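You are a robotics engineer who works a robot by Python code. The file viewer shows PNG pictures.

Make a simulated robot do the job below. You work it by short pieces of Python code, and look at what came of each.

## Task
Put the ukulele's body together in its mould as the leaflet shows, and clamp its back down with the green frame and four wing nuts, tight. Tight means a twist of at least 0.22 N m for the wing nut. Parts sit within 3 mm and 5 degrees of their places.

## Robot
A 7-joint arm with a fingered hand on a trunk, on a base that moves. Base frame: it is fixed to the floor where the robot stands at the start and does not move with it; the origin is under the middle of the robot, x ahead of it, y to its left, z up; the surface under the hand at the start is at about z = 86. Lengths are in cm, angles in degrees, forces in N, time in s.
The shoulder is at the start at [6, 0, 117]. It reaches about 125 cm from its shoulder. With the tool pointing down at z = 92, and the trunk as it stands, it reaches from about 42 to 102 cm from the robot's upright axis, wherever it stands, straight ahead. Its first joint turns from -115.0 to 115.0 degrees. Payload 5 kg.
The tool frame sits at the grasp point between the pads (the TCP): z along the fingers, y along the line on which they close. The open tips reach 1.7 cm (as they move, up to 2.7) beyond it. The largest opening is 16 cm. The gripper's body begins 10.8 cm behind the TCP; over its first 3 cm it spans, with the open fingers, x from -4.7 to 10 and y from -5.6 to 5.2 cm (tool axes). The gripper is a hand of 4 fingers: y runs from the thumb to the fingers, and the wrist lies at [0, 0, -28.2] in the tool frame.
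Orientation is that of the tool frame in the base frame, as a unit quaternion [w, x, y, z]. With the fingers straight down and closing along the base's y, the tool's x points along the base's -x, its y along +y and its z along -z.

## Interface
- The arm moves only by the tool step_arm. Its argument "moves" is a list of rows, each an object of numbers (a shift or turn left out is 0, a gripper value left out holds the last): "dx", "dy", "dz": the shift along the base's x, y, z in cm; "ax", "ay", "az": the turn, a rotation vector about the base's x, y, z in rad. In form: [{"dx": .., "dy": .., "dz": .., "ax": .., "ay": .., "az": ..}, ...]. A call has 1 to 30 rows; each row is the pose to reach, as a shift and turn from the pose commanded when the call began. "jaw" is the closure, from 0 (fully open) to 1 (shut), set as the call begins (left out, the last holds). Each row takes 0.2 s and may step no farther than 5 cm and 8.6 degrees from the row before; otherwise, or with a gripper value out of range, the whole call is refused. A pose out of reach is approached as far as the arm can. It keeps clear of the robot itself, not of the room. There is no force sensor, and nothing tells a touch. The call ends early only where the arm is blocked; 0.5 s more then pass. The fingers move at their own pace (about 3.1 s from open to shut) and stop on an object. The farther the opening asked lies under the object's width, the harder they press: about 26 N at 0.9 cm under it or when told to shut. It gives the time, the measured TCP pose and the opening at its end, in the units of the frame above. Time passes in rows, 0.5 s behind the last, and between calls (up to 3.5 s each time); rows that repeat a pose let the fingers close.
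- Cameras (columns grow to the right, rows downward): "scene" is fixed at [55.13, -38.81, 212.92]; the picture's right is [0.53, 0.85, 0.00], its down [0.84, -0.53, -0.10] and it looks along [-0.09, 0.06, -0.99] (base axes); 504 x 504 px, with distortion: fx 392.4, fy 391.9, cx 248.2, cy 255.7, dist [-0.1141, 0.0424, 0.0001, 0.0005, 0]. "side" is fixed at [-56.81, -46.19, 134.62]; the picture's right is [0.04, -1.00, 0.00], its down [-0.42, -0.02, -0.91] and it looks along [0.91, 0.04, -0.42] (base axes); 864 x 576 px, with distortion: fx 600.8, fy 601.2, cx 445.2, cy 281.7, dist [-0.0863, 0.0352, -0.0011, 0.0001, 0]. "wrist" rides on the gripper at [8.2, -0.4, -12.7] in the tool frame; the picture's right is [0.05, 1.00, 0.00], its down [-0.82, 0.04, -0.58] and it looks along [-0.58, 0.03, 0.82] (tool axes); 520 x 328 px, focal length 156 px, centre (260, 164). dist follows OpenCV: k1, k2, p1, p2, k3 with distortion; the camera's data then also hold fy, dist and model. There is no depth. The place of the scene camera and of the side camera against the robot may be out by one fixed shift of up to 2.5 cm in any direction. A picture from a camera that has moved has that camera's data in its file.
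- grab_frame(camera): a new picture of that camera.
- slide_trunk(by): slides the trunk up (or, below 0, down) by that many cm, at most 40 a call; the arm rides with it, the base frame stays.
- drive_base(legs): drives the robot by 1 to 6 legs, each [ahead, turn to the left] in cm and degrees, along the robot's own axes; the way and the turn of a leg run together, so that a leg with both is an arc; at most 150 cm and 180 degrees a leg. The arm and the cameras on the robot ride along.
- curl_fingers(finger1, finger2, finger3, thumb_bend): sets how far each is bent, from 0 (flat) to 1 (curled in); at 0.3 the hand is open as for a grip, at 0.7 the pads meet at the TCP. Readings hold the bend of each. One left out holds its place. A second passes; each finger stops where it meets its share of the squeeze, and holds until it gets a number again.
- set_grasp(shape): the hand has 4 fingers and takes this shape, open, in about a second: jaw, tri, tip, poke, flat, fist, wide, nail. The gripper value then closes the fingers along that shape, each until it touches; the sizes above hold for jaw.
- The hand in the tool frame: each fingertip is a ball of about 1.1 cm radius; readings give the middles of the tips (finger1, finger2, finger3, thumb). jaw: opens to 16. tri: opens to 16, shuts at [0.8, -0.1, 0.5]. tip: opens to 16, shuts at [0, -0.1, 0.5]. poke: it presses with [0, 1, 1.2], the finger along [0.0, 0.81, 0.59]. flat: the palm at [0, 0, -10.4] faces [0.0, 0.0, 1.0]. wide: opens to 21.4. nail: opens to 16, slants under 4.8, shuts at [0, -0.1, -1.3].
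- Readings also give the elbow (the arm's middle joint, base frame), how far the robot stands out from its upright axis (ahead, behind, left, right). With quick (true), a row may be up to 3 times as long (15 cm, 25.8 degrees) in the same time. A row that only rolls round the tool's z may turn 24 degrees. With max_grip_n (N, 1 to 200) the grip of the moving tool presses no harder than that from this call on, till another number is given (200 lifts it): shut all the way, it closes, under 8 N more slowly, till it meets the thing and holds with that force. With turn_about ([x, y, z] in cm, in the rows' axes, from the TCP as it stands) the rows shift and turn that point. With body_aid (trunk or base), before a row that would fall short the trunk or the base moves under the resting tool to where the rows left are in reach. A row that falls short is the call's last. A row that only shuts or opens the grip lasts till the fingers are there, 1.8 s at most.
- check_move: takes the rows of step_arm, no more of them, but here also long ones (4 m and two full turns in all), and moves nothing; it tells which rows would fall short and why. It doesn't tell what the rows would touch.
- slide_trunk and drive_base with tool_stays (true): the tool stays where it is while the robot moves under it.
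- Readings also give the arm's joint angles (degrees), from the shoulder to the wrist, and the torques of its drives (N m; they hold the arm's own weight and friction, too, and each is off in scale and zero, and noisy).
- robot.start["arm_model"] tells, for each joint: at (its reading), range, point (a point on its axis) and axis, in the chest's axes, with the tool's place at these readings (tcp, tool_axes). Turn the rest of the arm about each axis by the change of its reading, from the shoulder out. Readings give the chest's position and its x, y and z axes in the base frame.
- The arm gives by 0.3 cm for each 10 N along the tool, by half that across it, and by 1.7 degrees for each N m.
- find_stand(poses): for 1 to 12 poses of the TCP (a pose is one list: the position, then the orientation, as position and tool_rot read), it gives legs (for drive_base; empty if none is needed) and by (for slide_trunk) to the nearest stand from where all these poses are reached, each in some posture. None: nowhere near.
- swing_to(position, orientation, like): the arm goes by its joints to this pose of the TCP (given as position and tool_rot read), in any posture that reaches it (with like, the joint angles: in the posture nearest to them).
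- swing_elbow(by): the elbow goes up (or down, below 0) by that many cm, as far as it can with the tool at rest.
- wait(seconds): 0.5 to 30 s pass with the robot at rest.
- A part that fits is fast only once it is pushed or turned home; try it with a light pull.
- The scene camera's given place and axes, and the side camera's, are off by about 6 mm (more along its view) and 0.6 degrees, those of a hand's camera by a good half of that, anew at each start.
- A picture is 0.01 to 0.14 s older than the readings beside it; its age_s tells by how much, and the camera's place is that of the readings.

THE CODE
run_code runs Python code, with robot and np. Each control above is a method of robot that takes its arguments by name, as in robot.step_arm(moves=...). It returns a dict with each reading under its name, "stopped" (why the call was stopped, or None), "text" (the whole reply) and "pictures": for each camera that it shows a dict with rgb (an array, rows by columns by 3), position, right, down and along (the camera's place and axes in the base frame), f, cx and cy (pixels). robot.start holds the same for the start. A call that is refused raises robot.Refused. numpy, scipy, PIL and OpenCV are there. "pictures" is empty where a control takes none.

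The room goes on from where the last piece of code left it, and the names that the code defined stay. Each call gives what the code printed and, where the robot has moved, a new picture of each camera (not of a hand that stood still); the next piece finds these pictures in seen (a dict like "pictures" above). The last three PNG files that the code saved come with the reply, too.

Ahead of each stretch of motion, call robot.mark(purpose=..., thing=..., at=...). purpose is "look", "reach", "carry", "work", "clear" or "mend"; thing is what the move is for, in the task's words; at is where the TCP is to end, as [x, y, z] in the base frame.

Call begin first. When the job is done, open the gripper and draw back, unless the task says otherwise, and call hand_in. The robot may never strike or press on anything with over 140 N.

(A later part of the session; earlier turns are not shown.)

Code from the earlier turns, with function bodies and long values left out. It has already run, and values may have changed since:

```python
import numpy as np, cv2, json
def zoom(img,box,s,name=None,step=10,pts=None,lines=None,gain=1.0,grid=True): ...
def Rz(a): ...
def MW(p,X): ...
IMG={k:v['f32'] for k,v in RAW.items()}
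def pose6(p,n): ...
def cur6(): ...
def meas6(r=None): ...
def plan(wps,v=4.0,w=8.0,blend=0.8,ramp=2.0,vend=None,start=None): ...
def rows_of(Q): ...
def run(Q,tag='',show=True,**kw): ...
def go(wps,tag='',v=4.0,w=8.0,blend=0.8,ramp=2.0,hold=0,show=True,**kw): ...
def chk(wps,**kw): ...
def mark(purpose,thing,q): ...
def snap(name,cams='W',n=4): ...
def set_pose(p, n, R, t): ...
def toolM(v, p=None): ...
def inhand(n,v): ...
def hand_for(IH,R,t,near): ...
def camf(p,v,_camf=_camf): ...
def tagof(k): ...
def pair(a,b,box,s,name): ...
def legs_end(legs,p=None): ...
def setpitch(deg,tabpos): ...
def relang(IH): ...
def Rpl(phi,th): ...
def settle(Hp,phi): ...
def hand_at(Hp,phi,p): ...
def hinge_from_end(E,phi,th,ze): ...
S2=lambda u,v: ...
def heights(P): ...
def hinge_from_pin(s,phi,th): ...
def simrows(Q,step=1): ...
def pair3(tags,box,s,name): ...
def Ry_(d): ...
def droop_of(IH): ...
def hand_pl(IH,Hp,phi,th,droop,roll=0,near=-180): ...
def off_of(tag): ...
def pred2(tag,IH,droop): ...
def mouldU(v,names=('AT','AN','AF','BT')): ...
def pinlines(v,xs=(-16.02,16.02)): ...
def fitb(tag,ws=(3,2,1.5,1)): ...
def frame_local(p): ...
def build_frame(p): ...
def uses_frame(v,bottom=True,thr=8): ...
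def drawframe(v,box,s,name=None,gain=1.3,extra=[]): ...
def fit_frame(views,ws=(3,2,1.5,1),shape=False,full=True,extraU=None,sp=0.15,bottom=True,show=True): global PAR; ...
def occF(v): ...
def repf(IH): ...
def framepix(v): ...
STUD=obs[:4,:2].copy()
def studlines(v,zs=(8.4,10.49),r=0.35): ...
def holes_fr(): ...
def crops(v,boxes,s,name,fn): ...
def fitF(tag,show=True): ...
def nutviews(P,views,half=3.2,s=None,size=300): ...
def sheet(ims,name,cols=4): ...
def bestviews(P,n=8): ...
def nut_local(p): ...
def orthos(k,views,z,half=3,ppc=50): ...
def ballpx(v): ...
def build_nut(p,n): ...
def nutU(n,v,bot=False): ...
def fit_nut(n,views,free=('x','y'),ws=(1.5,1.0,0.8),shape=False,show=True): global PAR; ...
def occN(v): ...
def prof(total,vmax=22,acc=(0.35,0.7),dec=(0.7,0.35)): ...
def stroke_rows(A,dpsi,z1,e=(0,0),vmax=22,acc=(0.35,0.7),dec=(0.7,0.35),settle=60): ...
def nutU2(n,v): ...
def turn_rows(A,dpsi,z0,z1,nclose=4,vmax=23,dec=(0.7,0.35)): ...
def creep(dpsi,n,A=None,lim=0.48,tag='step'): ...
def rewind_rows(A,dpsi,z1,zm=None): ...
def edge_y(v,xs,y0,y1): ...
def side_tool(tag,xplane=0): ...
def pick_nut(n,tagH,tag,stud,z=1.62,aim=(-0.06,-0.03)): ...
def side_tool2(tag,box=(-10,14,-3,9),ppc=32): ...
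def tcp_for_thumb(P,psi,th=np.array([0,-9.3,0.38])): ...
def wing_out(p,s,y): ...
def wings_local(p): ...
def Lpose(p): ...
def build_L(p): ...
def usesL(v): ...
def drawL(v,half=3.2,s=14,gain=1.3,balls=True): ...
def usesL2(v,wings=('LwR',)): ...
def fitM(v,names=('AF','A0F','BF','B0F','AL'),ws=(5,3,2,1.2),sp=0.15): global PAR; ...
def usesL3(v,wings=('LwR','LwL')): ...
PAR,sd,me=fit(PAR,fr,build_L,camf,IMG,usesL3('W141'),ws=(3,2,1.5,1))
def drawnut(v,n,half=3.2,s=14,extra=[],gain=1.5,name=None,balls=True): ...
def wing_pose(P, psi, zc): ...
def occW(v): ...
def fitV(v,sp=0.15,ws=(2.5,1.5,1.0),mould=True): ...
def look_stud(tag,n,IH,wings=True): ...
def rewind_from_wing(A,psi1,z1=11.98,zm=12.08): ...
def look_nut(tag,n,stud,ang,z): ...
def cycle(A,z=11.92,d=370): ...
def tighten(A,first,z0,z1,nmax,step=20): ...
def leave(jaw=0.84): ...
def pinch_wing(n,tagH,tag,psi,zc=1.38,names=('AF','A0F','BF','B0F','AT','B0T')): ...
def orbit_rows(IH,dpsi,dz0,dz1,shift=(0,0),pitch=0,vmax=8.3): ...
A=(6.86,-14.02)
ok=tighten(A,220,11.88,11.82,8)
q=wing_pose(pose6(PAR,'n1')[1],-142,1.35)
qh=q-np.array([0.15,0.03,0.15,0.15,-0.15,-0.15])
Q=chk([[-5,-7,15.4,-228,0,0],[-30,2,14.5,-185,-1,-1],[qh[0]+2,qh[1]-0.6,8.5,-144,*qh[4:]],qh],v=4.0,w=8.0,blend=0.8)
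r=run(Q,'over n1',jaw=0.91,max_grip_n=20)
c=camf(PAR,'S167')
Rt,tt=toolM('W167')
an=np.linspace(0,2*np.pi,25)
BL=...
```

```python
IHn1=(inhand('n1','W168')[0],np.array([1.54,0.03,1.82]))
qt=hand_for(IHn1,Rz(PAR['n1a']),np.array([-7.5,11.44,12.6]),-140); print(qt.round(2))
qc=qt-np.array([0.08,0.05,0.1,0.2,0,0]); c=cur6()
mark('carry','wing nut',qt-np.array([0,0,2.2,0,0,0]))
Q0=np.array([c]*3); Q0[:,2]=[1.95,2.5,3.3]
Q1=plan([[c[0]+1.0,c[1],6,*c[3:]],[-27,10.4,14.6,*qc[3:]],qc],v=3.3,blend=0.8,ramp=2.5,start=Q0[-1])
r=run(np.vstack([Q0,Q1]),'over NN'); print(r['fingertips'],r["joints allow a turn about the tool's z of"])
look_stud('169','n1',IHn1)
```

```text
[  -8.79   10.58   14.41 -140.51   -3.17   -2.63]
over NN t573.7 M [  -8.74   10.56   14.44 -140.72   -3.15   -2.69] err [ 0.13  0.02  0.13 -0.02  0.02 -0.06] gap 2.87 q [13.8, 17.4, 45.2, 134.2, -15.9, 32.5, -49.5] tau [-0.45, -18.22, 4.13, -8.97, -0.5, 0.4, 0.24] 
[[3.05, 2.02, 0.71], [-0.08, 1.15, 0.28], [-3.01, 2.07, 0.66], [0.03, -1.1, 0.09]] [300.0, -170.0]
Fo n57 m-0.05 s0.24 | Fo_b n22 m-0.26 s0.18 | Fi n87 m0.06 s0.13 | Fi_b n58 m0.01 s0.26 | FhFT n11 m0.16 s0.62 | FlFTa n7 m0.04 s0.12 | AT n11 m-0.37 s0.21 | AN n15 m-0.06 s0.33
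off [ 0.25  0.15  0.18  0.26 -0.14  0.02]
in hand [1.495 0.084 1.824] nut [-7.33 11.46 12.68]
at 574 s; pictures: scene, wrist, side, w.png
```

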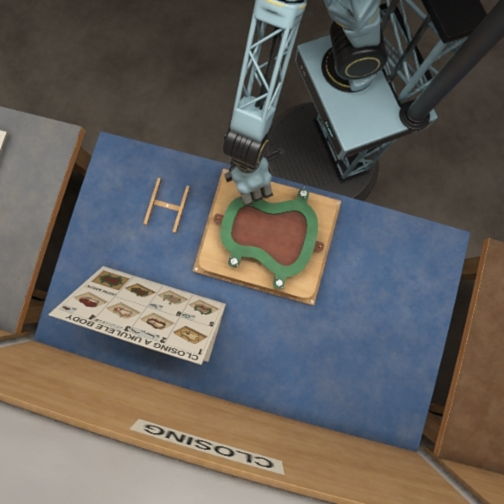

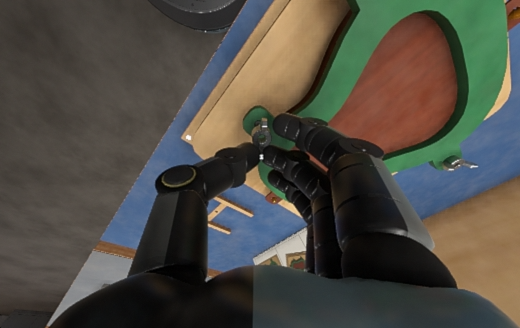

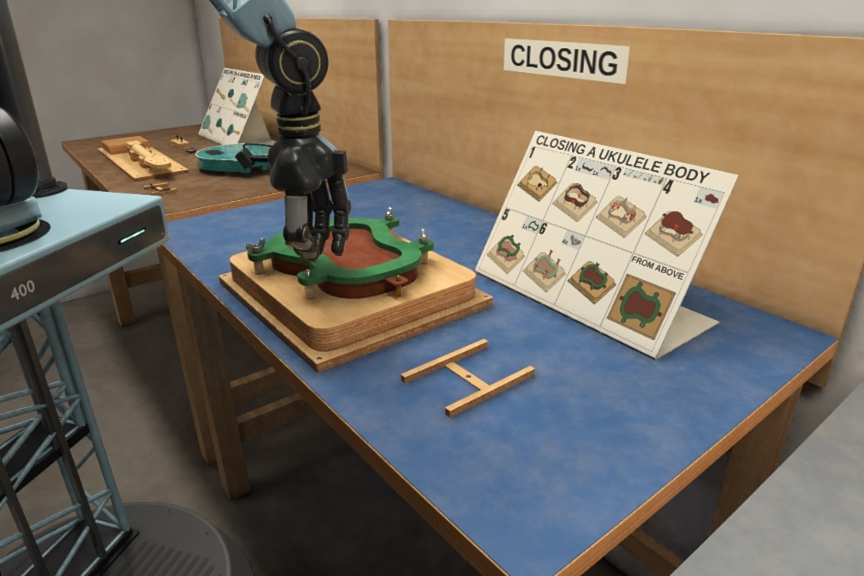

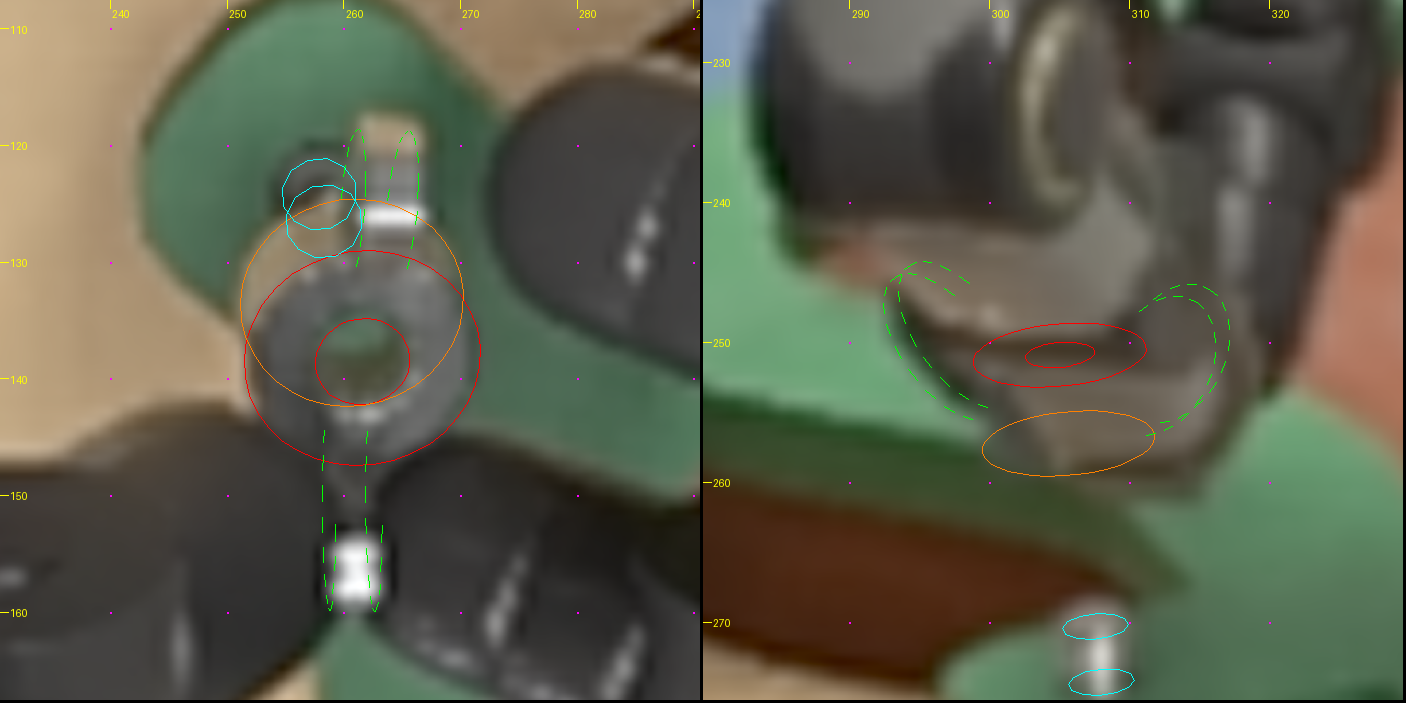

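```python
import inspect
print(cur6(), meas6())
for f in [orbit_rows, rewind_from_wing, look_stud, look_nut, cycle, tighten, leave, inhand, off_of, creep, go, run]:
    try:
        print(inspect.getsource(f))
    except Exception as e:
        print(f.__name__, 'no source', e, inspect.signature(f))
print(PAR['n1'] if 'n1' in PAR else PAR.keys())
```

```text
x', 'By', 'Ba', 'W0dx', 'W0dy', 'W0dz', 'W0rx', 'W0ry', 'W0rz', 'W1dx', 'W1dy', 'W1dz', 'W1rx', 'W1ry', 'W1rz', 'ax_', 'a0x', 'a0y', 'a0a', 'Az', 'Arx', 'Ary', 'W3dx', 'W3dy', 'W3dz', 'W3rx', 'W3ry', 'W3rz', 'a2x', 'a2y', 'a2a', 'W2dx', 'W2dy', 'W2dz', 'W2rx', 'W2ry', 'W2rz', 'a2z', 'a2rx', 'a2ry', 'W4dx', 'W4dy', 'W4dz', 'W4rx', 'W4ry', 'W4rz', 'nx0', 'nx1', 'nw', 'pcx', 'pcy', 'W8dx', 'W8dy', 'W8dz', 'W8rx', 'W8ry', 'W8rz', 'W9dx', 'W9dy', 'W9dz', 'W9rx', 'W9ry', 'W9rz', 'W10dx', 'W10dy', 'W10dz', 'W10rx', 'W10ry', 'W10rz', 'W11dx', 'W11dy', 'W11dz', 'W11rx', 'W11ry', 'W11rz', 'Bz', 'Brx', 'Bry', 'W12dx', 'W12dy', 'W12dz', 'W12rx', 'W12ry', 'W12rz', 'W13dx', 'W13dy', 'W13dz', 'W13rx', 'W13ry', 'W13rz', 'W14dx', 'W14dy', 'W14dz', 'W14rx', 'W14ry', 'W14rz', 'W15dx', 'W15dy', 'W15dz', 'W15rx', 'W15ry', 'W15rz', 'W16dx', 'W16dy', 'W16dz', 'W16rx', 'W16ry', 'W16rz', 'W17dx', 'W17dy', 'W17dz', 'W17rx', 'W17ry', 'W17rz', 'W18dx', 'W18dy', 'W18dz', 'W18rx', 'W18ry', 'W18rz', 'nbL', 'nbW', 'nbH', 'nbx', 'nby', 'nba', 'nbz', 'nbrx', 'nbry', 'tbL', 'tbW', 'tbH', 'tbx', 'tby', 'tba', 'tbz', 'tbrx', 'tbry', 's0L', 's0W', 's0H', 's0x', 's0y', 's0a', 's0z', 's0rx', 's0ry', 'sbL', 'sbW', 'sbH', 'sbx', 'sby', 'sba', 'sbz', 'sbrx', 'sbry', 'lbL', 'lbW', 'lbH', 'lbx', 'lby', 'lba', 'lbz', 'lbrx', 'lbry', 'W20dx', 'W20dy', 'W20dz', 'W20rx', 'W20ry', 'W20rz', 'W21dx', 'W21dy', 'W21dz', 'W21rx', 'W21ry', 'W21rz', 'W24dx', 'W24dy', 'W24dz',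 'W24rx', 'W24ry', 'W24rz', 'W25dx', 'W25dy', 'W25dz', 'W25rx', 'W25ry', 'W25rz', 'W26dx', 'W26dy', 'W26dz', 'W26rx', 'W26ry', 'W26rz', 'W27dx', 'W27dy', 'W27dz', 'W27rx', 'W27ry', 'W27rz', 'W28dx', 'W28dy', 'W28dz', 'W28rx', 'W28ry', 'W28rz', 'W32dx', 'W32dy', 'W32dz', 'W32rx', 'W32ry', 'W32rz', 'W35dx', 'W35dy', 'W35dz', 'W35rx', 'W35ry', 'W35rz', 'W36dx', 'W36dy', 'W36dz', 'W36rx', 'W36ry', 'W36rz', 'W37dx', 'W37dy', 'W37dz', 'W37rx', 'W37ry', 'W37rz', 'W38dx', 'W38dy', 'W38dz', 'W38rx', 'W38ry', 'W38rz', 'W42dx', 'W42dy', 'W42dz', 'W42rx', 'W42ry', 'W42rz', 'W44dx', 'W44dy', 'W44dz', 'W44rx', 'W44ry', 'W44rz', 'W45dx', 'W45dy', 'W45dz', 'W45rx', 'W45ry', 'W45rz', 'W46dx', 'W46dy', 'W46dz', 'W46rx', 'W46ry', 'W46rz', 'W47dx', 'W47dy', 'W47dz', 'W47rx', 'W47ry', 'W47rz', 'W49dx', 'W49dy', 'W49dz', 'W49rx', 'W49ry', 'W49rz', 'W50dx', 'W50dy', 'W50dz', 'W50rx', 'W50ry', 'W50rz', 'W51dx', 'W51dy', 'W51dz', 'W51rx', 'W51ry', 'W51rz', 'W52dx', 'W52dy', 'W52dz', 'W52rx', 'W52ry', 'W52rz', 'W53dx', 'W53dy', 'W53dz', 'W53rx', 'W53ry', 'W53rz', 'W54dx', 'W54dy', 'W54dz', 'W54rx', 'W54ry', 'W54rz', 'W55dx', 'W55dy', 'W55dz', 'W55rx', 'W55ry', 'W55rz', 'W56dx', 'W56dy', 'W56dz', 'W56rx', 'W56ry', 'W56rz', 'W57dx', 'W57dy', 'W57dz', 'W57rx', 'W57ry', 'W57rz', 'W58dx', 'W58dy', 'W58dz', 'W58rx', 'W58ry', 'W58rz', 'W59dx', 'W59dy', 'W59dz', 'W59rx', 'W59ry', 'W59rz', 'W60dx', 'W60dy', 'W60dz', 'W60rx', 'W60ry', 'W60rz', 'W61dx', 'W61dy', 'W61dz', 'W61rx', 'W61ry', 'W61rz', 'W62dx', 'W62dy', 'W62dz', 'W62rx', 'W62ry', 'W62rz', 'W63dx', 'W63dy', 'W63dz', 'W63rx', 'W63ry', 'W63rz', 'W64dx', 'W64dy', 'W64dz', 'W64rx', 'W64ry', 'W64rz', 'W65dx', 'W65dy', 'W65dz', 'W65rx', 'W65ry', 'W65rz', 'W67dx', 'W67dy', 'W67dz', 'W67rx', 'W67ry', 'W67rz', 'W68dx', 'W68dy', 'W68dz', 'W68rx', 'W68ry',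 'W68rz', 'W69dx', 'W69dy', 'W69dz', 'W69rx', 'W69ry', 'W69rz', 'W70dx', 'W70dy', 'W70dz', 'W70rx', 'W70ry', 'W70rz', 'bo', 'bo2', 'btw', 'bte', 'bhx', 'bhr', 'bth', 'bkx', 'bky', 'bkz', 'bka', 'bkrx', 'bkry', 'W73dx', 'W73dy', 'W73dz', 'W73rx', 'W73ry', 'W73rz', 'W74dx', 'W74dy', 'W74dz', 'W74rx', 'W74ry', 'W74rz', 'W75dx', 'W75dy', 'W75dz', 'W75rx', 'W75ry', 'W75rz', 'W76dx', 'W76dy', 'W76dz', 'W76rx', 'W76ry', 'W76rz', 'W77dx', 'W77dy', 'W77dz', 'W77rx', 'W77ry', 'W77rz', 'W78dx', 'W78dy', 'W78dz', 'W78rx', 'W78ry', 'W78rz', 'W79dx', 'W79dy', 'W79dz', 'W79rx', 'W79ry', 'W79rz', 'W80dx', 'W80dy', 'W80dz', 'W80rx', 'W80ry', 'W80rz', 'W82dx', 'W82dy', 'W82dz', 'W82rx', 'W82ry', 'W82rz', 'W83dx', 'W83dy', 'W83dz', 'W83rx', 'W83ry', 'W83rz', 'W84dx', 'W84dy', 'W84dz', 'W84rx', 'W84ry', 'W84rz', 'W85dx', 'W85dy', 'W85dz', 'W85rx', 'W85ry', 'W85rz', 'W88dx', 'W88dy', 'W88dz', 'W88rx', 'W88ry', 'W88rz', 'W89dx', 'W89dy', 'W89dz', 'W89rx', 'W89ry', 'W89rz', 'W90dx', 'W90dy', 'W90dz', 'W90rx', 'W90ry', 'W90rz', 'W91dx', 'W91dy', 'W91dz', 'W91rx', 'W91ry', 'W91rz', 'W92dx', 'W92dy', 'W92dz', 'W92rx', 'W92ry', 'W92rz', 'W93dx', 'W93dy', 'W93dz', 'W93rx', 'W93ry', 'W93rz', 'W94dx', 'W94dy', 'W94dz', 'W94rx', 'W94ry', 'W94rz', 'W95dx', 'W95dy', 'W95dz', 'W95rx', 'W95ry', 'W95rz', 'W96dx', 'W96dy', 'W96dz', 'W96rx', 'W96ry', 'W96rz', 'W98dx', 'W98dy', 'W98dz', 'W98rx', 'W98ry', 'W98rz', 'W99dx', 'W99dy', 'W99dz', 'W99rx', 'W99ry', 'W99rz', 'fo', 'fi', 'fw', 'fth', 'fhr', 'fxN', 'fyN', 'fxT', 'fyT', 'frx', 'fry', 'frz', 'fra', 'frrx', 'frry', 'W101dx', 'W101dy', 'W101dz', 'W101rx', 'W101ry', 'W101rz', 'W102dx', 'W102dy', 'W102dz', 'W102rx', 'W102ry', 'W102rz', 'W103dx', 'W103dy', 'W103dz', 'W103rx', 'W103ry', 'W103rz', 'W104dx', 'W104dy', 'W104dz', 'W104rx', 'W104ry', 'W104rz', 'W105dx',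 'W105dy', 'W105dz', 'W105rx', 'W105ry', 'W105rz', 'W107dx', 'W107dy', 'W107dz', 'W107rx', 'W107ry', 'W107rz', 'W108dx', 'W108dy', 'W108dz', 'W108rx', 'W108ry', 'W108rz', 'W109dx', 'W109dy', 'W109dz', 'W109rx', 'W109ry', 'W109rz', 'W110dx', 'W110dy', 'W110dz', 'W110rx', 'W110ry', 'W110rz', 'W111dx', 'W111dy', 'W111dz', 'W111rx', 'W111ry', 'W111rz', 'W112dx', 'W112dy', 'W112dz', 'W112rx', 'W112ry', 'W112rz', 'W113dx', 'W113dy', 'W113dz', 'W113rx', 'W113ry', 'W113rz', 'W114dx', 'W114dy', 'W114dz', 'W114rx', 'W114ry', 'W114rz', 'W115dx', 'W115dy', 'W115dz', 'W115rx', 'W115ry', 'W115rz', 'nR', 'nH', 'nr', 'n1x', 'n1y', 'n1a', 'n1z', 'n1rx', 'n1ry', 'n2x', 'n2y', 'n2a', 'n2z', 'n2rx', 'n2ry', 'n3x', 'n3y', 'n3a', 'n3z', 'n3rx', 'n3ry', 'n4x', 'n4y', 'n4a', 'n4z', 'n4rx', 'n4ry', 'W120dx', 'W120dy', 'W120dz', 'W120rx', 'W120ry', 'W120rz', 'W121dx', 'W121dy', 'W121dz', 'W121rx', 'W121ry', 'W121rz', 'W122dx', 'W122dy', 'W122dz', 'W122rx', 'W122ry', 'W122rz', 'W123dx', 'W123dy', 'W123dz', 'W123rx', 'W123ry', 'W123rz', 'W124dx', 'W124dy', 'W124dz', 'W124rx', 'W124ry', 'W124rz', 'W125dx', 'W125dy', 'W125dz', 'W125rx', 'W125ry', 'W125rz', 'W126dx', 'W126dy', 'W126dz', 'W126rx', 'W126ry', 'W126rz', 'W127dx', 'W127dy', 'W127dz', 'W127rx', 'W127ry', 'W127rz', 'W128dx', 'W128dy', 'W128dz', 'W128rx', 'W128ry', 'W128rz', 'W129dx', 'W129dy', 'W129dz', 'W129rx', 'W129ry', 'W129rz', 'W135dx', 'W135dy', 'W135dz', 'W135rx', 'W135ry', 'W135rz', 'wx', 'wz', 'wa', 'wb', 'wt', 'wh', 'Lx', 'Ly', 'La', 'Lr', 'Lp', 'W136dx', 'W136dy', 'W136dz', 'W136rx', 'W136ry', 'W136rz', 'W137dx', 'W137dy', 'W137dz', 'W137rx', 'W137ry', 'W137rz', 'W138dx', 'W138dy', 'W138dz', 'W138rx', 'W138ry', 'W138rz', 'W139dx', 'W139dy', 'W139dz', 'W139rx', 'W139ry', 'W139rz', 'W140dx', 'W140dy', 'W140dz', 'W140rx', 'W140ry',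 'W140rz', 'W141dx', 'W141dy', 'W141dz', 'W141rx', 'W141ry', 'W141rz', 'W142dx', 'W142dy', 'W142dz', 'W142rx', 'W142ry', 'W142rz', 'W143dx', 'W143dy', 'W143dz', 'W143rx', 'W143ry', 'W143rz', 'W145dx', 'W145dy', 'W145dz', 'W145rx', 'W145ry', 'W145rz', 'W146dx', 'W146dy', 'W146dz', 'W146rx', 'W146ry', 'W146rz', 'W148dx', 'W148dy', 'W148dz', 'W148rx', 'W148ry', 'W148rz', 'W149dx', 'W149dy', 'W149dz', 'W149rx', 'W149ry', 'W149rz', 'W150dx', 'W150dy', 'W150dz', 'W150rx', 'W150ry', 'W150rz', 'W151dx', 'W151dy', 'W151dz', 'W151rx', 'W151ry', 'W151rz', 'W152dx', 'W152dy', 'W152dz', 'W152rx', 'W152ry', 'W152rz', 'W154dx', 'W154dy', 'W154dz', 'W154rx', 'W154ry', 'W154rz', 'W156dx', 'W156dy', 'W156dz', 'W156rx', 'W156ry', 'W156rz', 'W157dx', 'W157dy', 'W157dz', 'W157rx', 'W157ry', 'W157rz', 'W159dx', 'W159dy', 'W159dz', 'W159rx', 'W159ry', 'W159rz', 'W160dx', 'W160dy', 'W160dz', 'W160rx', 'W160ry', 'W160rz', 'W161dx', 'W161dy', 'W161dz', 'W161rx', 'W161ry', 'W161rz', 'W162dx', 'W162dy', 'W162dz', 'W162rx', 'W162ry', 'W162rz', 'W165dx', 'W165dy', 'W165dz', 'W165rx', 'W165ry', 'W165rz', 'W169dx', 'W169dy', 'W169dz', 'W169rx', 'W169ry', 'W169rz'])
at 574 s; pictures: none, as the robot has not moved
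```

```python
print(np.round(cur6(),2), np.round(meas6(),2))
IHn1=inhand('n1','W169'); print(IHn1)
```

```text
[  -8.87   10.53   14.31 -140.71   -3.17   -2.63] [  -8.74   10.56   14.44 -140.72   -3.15   -2.69]
(array([[ 1.   ,  0.017,  0.   ],
       [ 0.017, -0.997,  0.072],
       [ 0.001, -0.072, -0.997]]), array([1.495, 0.084, 1.824]))
at 574 s; pictures: none, as the robot has not moved
```

```python
q=cur6(); q[:2]+=[-0.15,-0.02]; q[2]=12.09
mark('carry','wing nut',q)
r=go([np.r_[q[:2],13.0,q[3:]],q],'on NN',v=0.55,blend=0.3,ramp=2.5)
look_stud('170','n1',IHn1); print(off_of('170').round(2), cur6().round(2), meas6().round(2))
```

```text
on NN t575.3 M [  -9.11   10.62   12.21 -140.72   -3.15   -2.8 ] err [-0.09  0.11  0.12 -0.02  0.02 -0.17] gap 2.87 q [11.2, 20.0, 42.3, 134.6, -19.2, 30.0, -46.8] tau [-1.14, -20.62, 5.16, -7.59, -0.53, 0.13, 0.34] 
Fo n34 m-0.09 s0.22 | Fo_b n21 m-0.24 s0.18 | Fi n83 m0.06 s0.14 | Fi_b n60 m0.02 s0.22 | FhFT n11 m-0.12 s0.50 | FlFTa n7 m-0.05 s0.21 | FlFTb n7 m0.08 s0.06 | AN n14 m-0.12 s0.34
off [ 0.14  0.06  0.16  0.22 -0.15 -0.18]
in hand [1.511 0.069 1.823] nut [-7.58 11.38 10.44]
[ 0.14  0.06  0.16  0.22 -0.15 -0.18] [  -9.02   10.51   12.09 -140.71   -3.17   -2.63] [  -9.11   10.62   12.21 -140.72   -3.15   -2.8 ]
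at 575 s; pictures: scene, wrist, side, w.png
```

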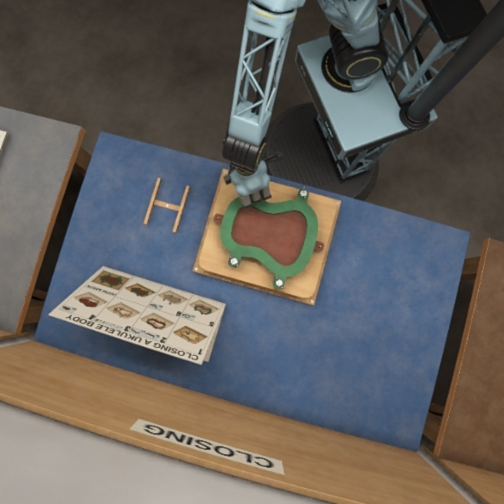

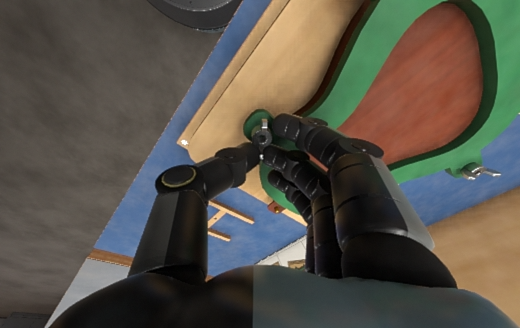

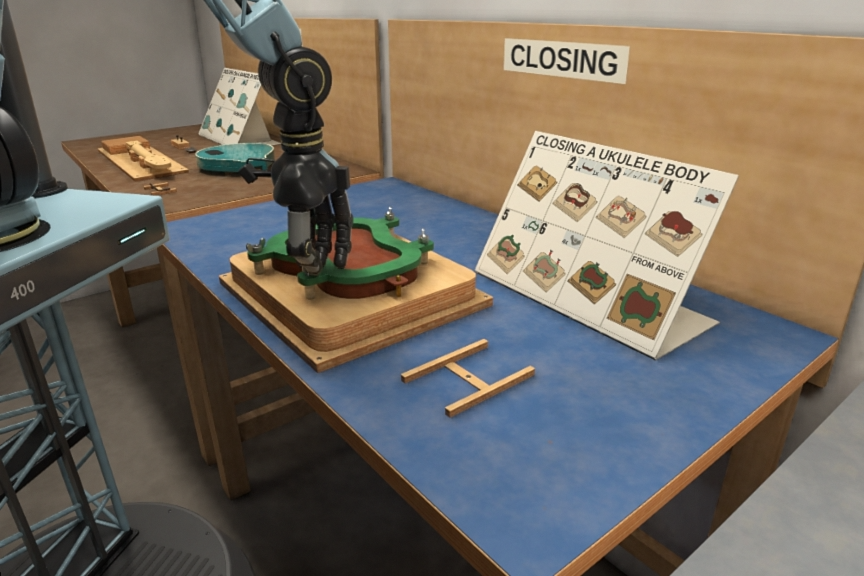

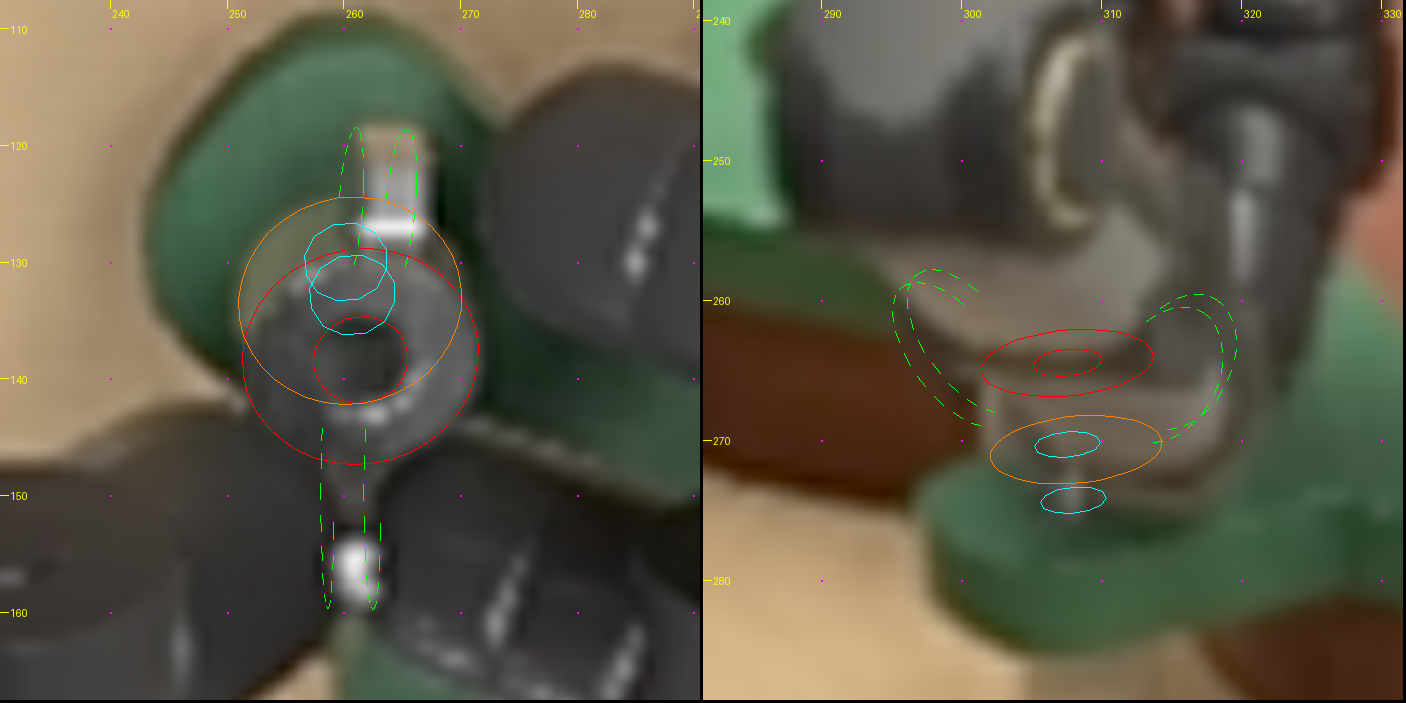

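```python
Q,P=orbit_rows(IHn1,-175,-0.15,-0.12,(0.04,0.02))
print(P.round(2), len(Q), Q[-1].round(2)); print(robot.check_move(moves=rows_of(Q))['text'].split('\n')[0])
mark('work','wing nut',Q[-1])
r=run(Q,'start thread')
look_stud('171','n1',IHn1); print(off_of('171').round(2), cur6().round(2), meas6().round(2))
```

```text
[-7.73 11.3  10.28] 24 [  -6.47   12.21   11.82 -315.71    2.93    2.9 ]
every row is in reach
start thread t580.5 M [  -6.41   12.64   11.93 -315.93    3.03    2.93] err [ 0.05  0.43  0.11 -0.22  0.1   0.04] gap 2.79 q [-36.5, 14.8, -3.1, 136.1, -5.7, 31.0, 121.0] tau [0.05, -22.2, -0.33, -11.18, -1.14, -1.0, 0.21] 
Fo n37 m-0.02 s0.22 | Fi n66 m-0.00 s0.19 | Fi_b n41 m-0.02 s0.17 | AL n5 m0.03 s0.06
off [0.14 0.22 0.19 0.21 0.21 0.05]
in hand [1.465 0.022 1.819] nut [-7.48 11.51 10.19]
[0.14 0.22 0.19 0.21 0.21 0.05] [  -6.47   12.21   11.82 -315.71    2.93    2.9 ] [  -6.41   12.64   11.93 -315.93    3.03    2.93]
at 581 s; pictures: scene, wrist, side, w.png
```

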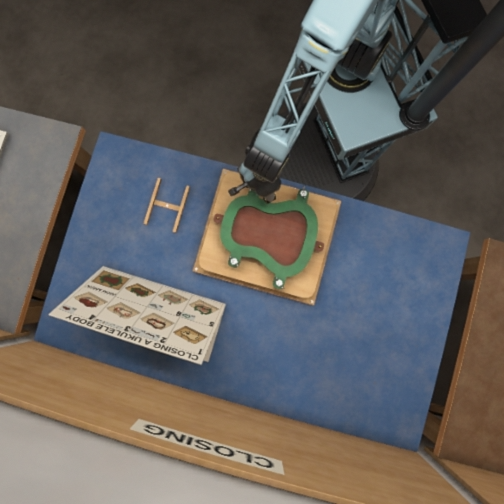

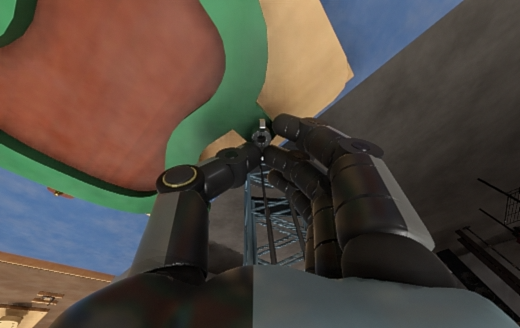

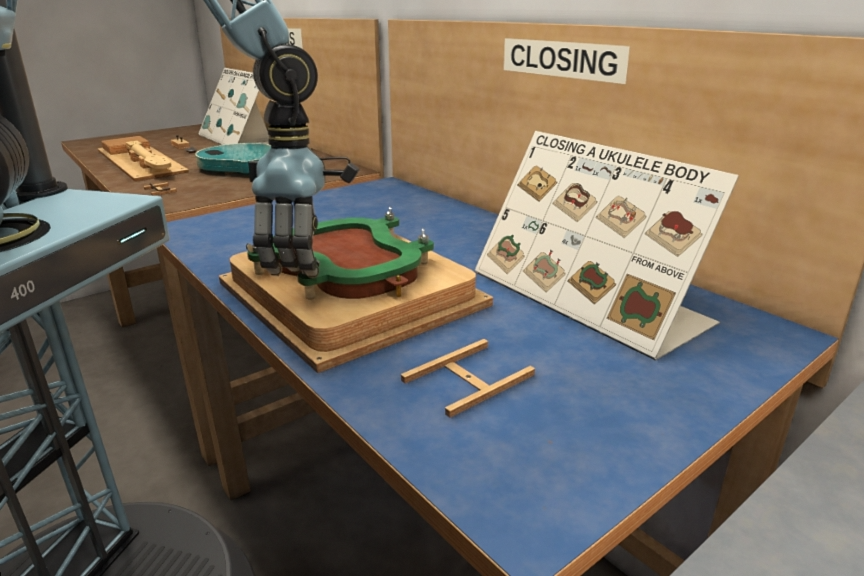

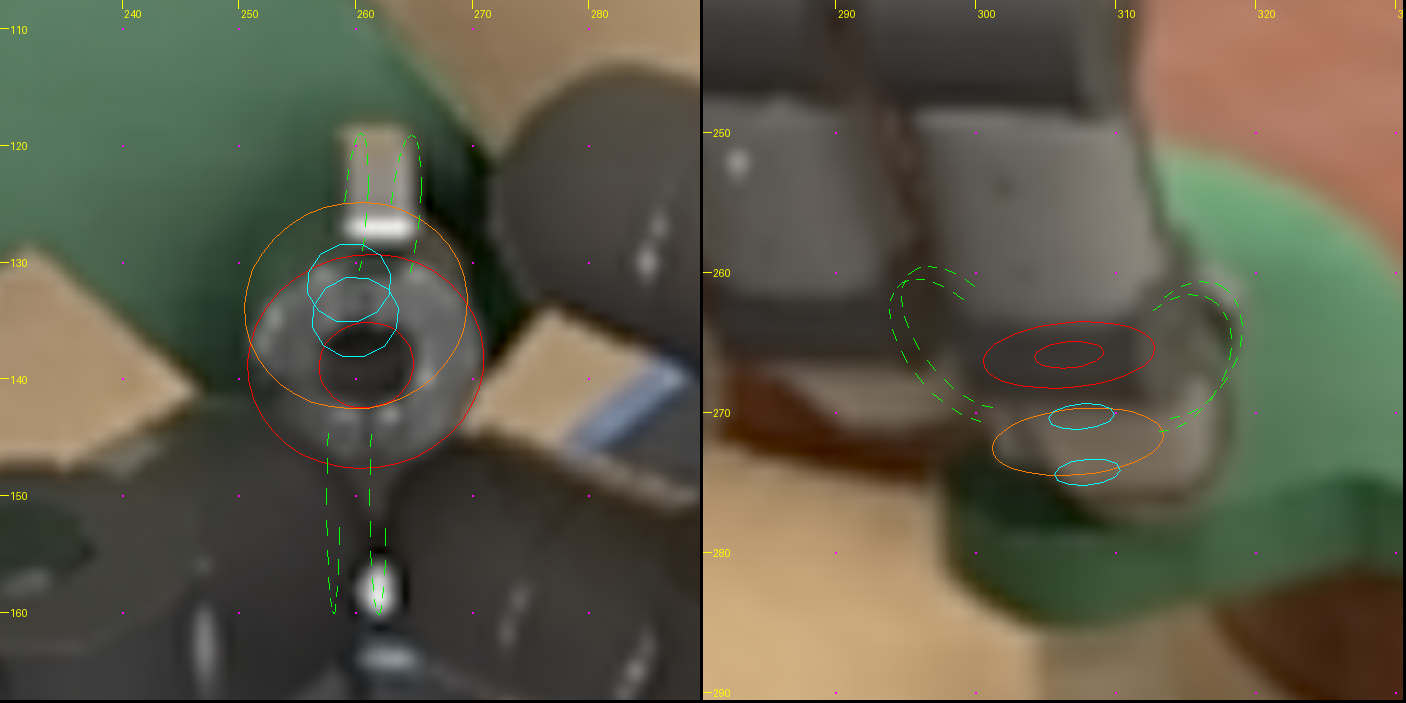

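```python
A=np.array([-7.65,11.33])
Q=rewind_from_wing(A,5); print(len(Q),robot.check_move(moves=rows_of(Q))['text'].split('\n')[0])
r=run(Q,'rewind1',jaw=0.755)
look_nut('172','n1',STUD[0],42,10.27); print(off_of('172').round(2), cur6().round(2), meas6().round(2))
```

```text
20 every row is in reach
rewind1 t586.4 M [-7.84 11.55 12.08  5.22  0.    0.  ] err [-0.19  0.22  0.1   0.22  0.    0.  ] gap 5.2 q [30.6, 36.8, 73.0, 135.3, -52.7, 46.2, -157.9] tau [-1.91, -21.16, 9.1, -6.33, -0.64, 0.51, 0.15] 
Fo n87 m-0.09 s0.19 | Fo_b n21 m-0.24 s0.16 | Fi n110 m0.09 s0.17 | Fi_b n61 m-0.07 s0.19 | FhFN n6 m0.27 s0.55 | FlFNa n7 m-0.16 s0.14 | FlFNb n6 m-0.01 s0.12 | FlFNb_b n5 m-0.01 s0.24 | FhNT n12 m0.17 s0.56 | FlNTa n5 m0.11 s0.40 | FlNTb n7 m-0.13 s0.16 | FlNTb_b n7 m-0.17 s0.05 | FeNT n5 m0.08 s0.25 | FhFT n14 m0.10 s0.54 | FlFTa n7 m0.04 s0.17 | FlFTb n7 m-0.02 s0.29 | FlFTb_b n6 m-0.09 s0.23 | FeFT n5 m0.09 s0.05 | AF n5 m-0.03 s0.45 | AL n8 m-0.06 s0.22
off [-0.12  0.04  0.22  0.59  0.12  0.11]
nut in hand [-0.28  0.04  1.93]
[-0.12  0.04  0.22  0.59  0.12  0.11] [-7.65 11.33 11.98  5.    0.    0.  ] [-7.84 11.55 12.08  5.22  0.    0.  ]
at 586 s; pictures: scene, wrist, side, w.png
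```

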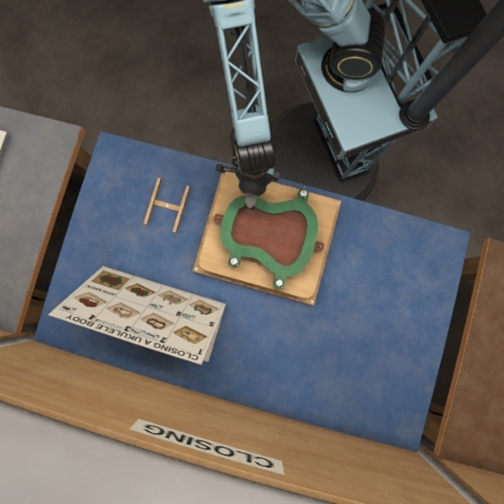

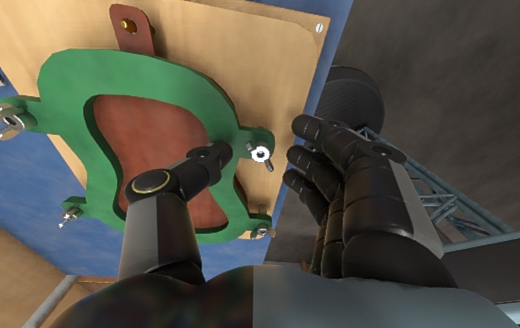

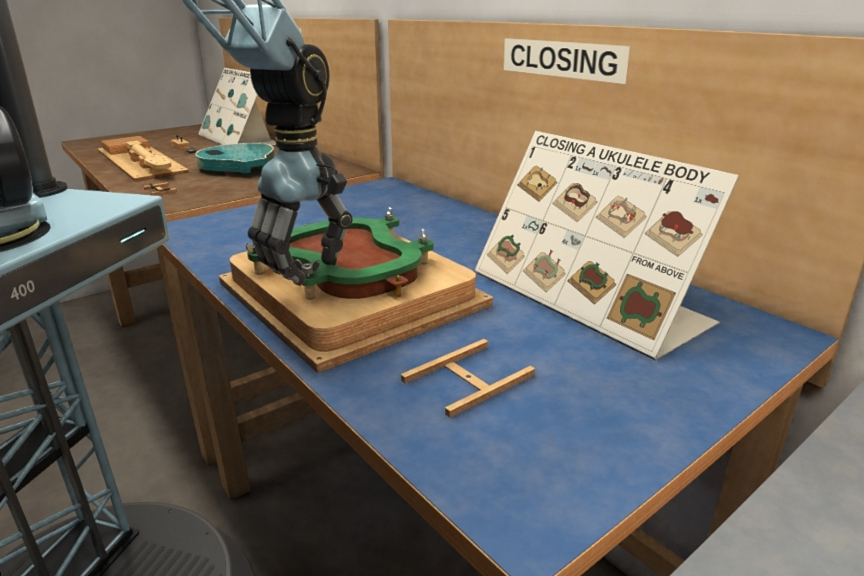

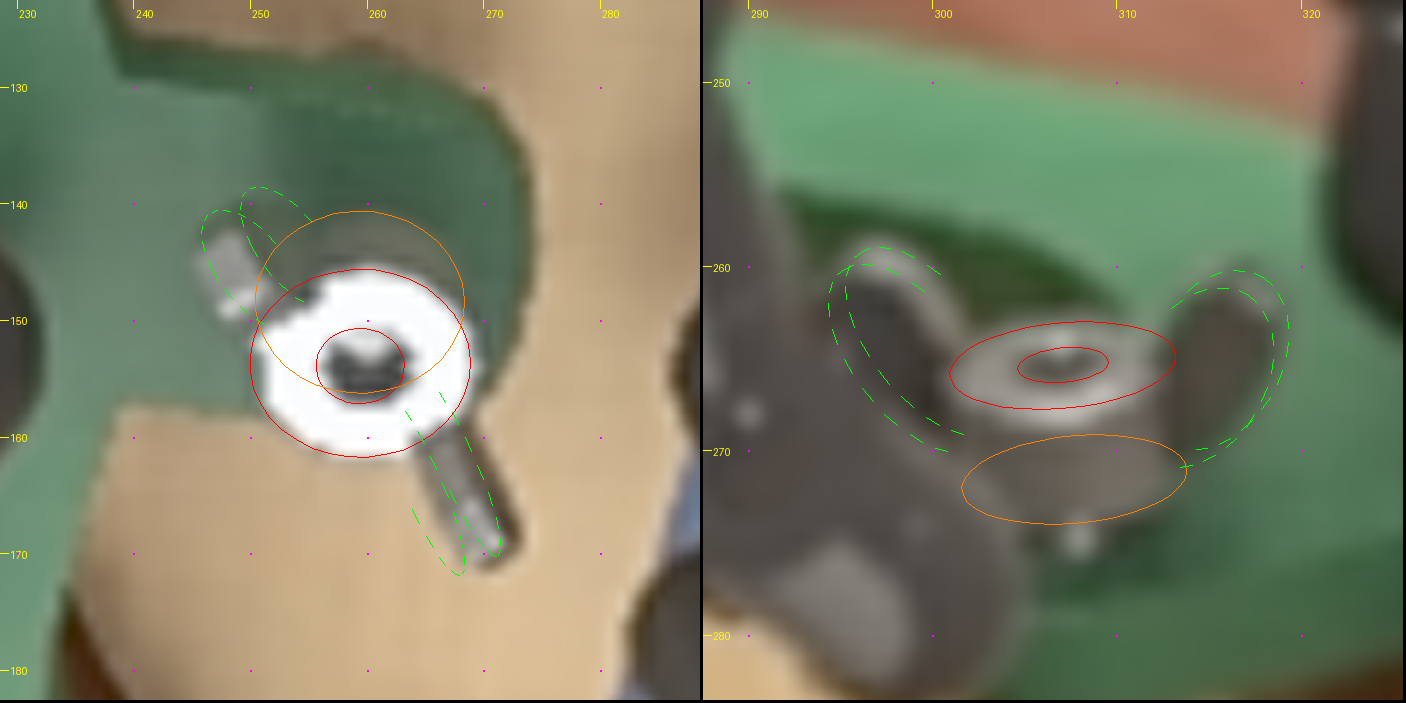

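```python
A=np.array([-7.56,11.35])
mark('work','wing nut',np.r_[A,11.88,5,0,0])
cycle(A,z=11.92)
look_nut('173','n1',STUD[0],5,10.14); print(off_of('173').round(2), cur6().round(2), meas6().round(2))
```

```text
turn t592.6 M [  -7.59   11.41   11.91 -365.19    0.11   -0.05] err [-0.03  0.06 -0.01 -0.19  0.11 -0.05] gap 1.66 q [-41.8, 15.4, -12.7, 135.3, 6.7, 29.8, 155.4] tau [-1.12, -21.53, -0.66, -8.43, -0.63, 0.1, 0.14] 
rewind t597.9 M [-7.68 11.53 11.99  5.22  0.18  0.18] err [-0.12  0.18  0.01  0.22  0.18  0.18] gap 5.18 q [29.7, 35.9, 72.0, 135.2, -51.6, 45.6, -158.6] tau [-1.65, -22.14, 9.2, -6.04, -0.74, 0.26, 0.18] 
Fo n86 m-0.07 s0.21 | Fo_b n20 m-0.30 s0.17 | Fi n110 m0.09 s0.16 | Fi_b n62 m-0.05 s0.22 | FlFNa n7 m-0.01 s0.09 | FlFNb n7 m0.10 s0.16 | FlFNb_b n5 m-0.05 s0.11 | FhNT n11 m0.24 s0.34 | FlNTa n5 m-0.11 s0.89 | FlNTb n7 m-0.13 s0.10 | FlNTb_b n7 m-0.19 s0.11 | FeNT n5 m-0.07 s0.18 | FhFT n13 m-0.05 s0.53 | FlFTa n6 m0.06 s0.26 | FlFTb n7 m0.01 s0.17 | FlFTb_b n5 m-0.01 s0.18 | FeFT n5 m0.14 s0.03 | AL n8 m-0.07 s0.17
off [-0.07 -0.01  0.16  0.52  0.32  0.14]
nut in hand [-0.14  0.07  2.  ]
[-0.07 -0.01  0.16  0.52  0.32  0.14] [-7.56 11.35 11.98  5.    0.    0.  ] [-7.68 11.53 11.99  5.22  0.18  0.18]
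at 598 s; pictures: scene, wrist, side, w.png
```

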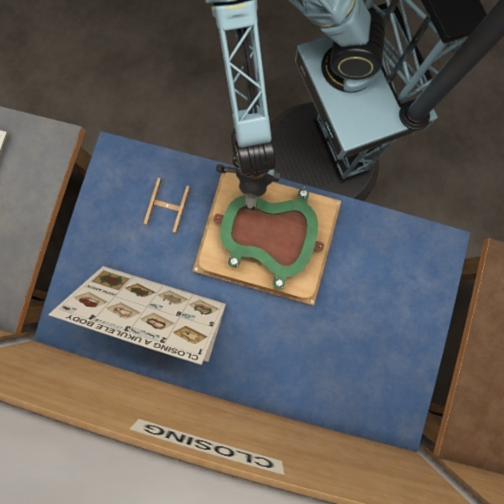

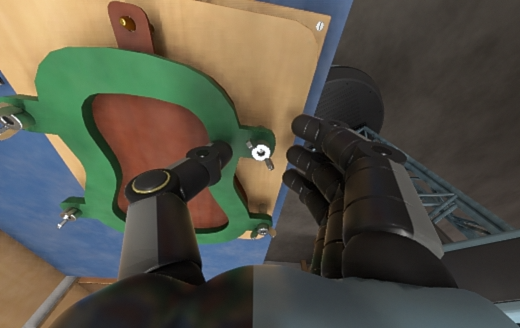

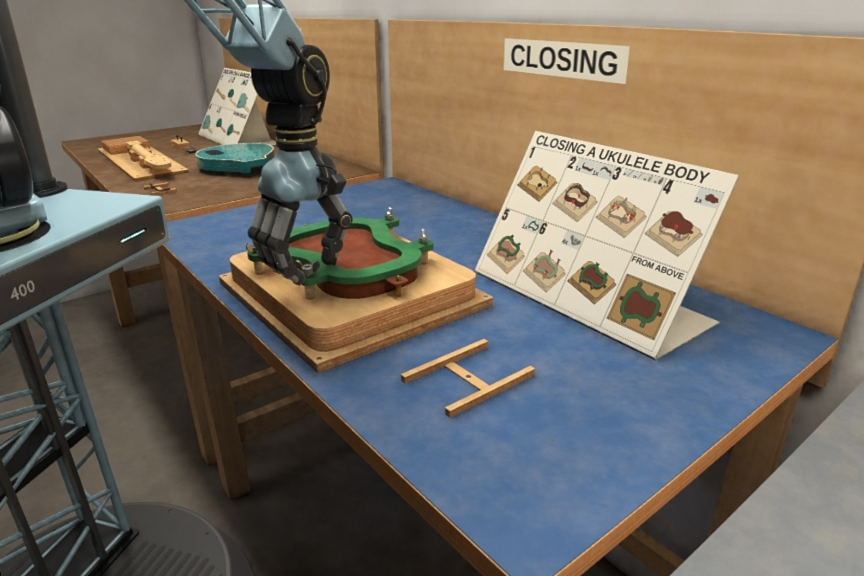

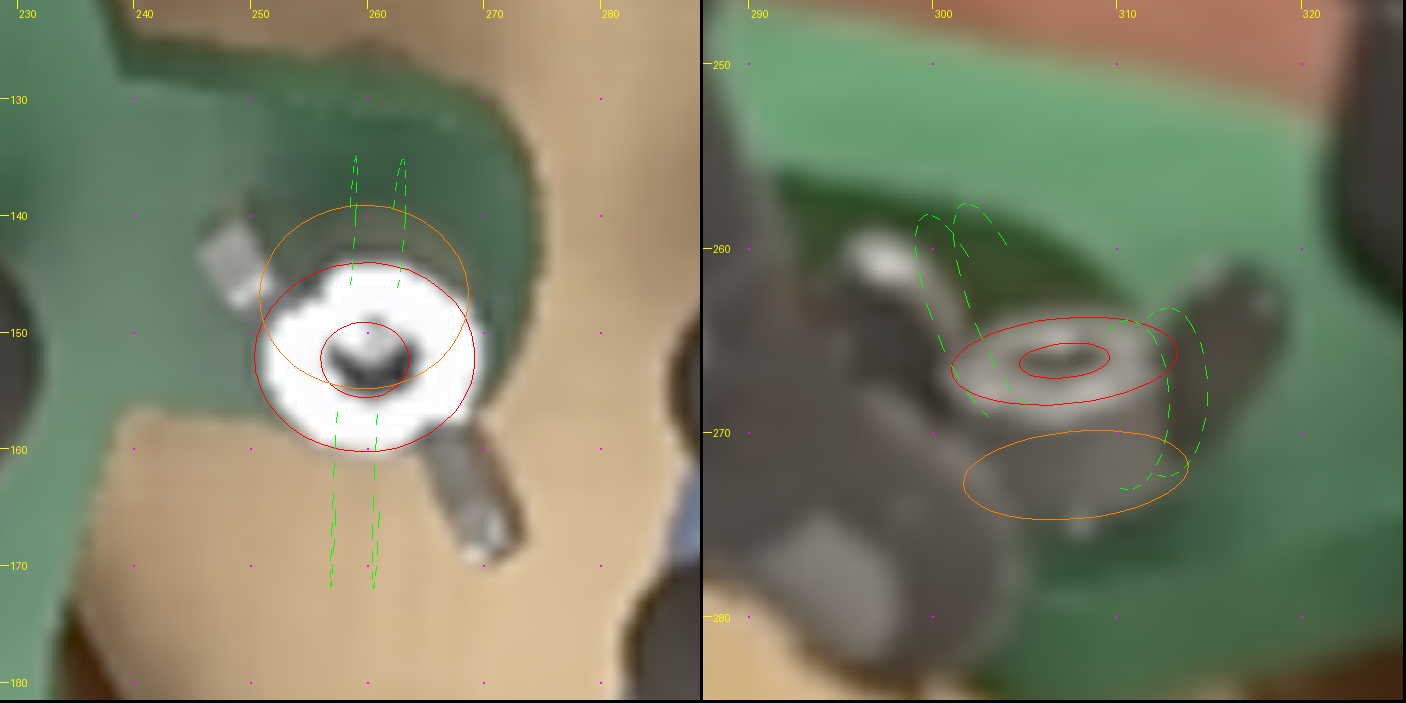

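```python
cycle(A,z=11.9)
cycle(A,z=11.88)
look_nut('174','n1',STUD[0],45,9.89); print(off_of('174').round(2), cur6().round(2), meas6().round(2))
```

```text
turn t604.1 M [  -7.68   11.42   11.98 -365.08    0.09    0.21] err [-0.12  0.07  0.08 -0.08  0.09  0.21] gap 1.69 q [-42.7, 15.6, -13.6, 135.3, 6.9, 29.7, 155.3] tau [-0.53, -22.62, -0.71, -8.45, -0.74, -0.03, 0.25] 
rewind t609.5 M [-7.68 11.45 12.06  5.12  0.    0.  ] err [-0.12  0.1   0.1   0.12  0.    0.  ] gap 5.25 q [29.4, 35.4, 71.4, 135.3, -51.0, 44.9, -159.1] tau [-1.17, -21.24, 8.53, -6.93, -0.56, 0.24, 0.21] 
turn t616.1 M [  -7.47   11.52   11.91 -365.19    0.      0.  ] err [ 0.09  0.17  0.03 -0.19  0.    0.  ] gap 1.65 q [-43.1, 15.5, -14.0, 135.4, 7.5, 29.7, 154.8] tau [-0.92, -21.76, 0.04, -7.44, -0.53, 0.35, 0.15] 
rewind t621.5 M [-7.62 11.55 11.95  5.12  0.    0.  ] err [-0.06  0.2   0.01  0.12  0.    0.  ] gap 5.19 q [28.9, 34.5, 70.5, 135.4, -50.4, 44.1, -159.7] tau [-1.22, -21.08, 8.27, -6.58, -0.65, 0.46, 0.1] 
Fo n86 m-0.10 s0.21 | Fo_b n21 m-0.26 s0.14 | Fi n109 m0.11 s0.18 | Fi_b n62 m-0.08 s0.16 | FhFN n7 m0.32 s0.26 | FlFNa n7 m-0.08 s0.04 | FlFNb n6 m0.09 s0.24 | FlFNb_b n5 m0.01 s0.18 | FhNT n12 m0.34 s0.40 | FlNTa n5 m0.25 s0.32 | FlNTb n7 m-0.09 s0.20 | FlNTb_b n7 m-0.25 s0.24 | FeNT n5 m0.02 s0.38 | FhFT n12 m-0.03 s0.25 | FlFTa n6 m0.02 s0.21 | FlFTb n7 m0.02 s0.16 | FlFTb_b n5 m-0.10 s0.19 | FeFT n5 m0.17 s0.11 | AL n7 m-0.08 s0.18
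off [-0.04  0.06  0.18  0.49  0.23  0.22]
nut in hand [-0.11  0.01  2.23]
[-0.04  0.06  0.18  0.49  0.23  0.22] [-7.56 11.35 11.94  5.    0.    0.  ] [-7.62 11.55 11.95  5.12  0.    0.  ]
at 622 s; pictures: scene, wrist, side, w.png
```

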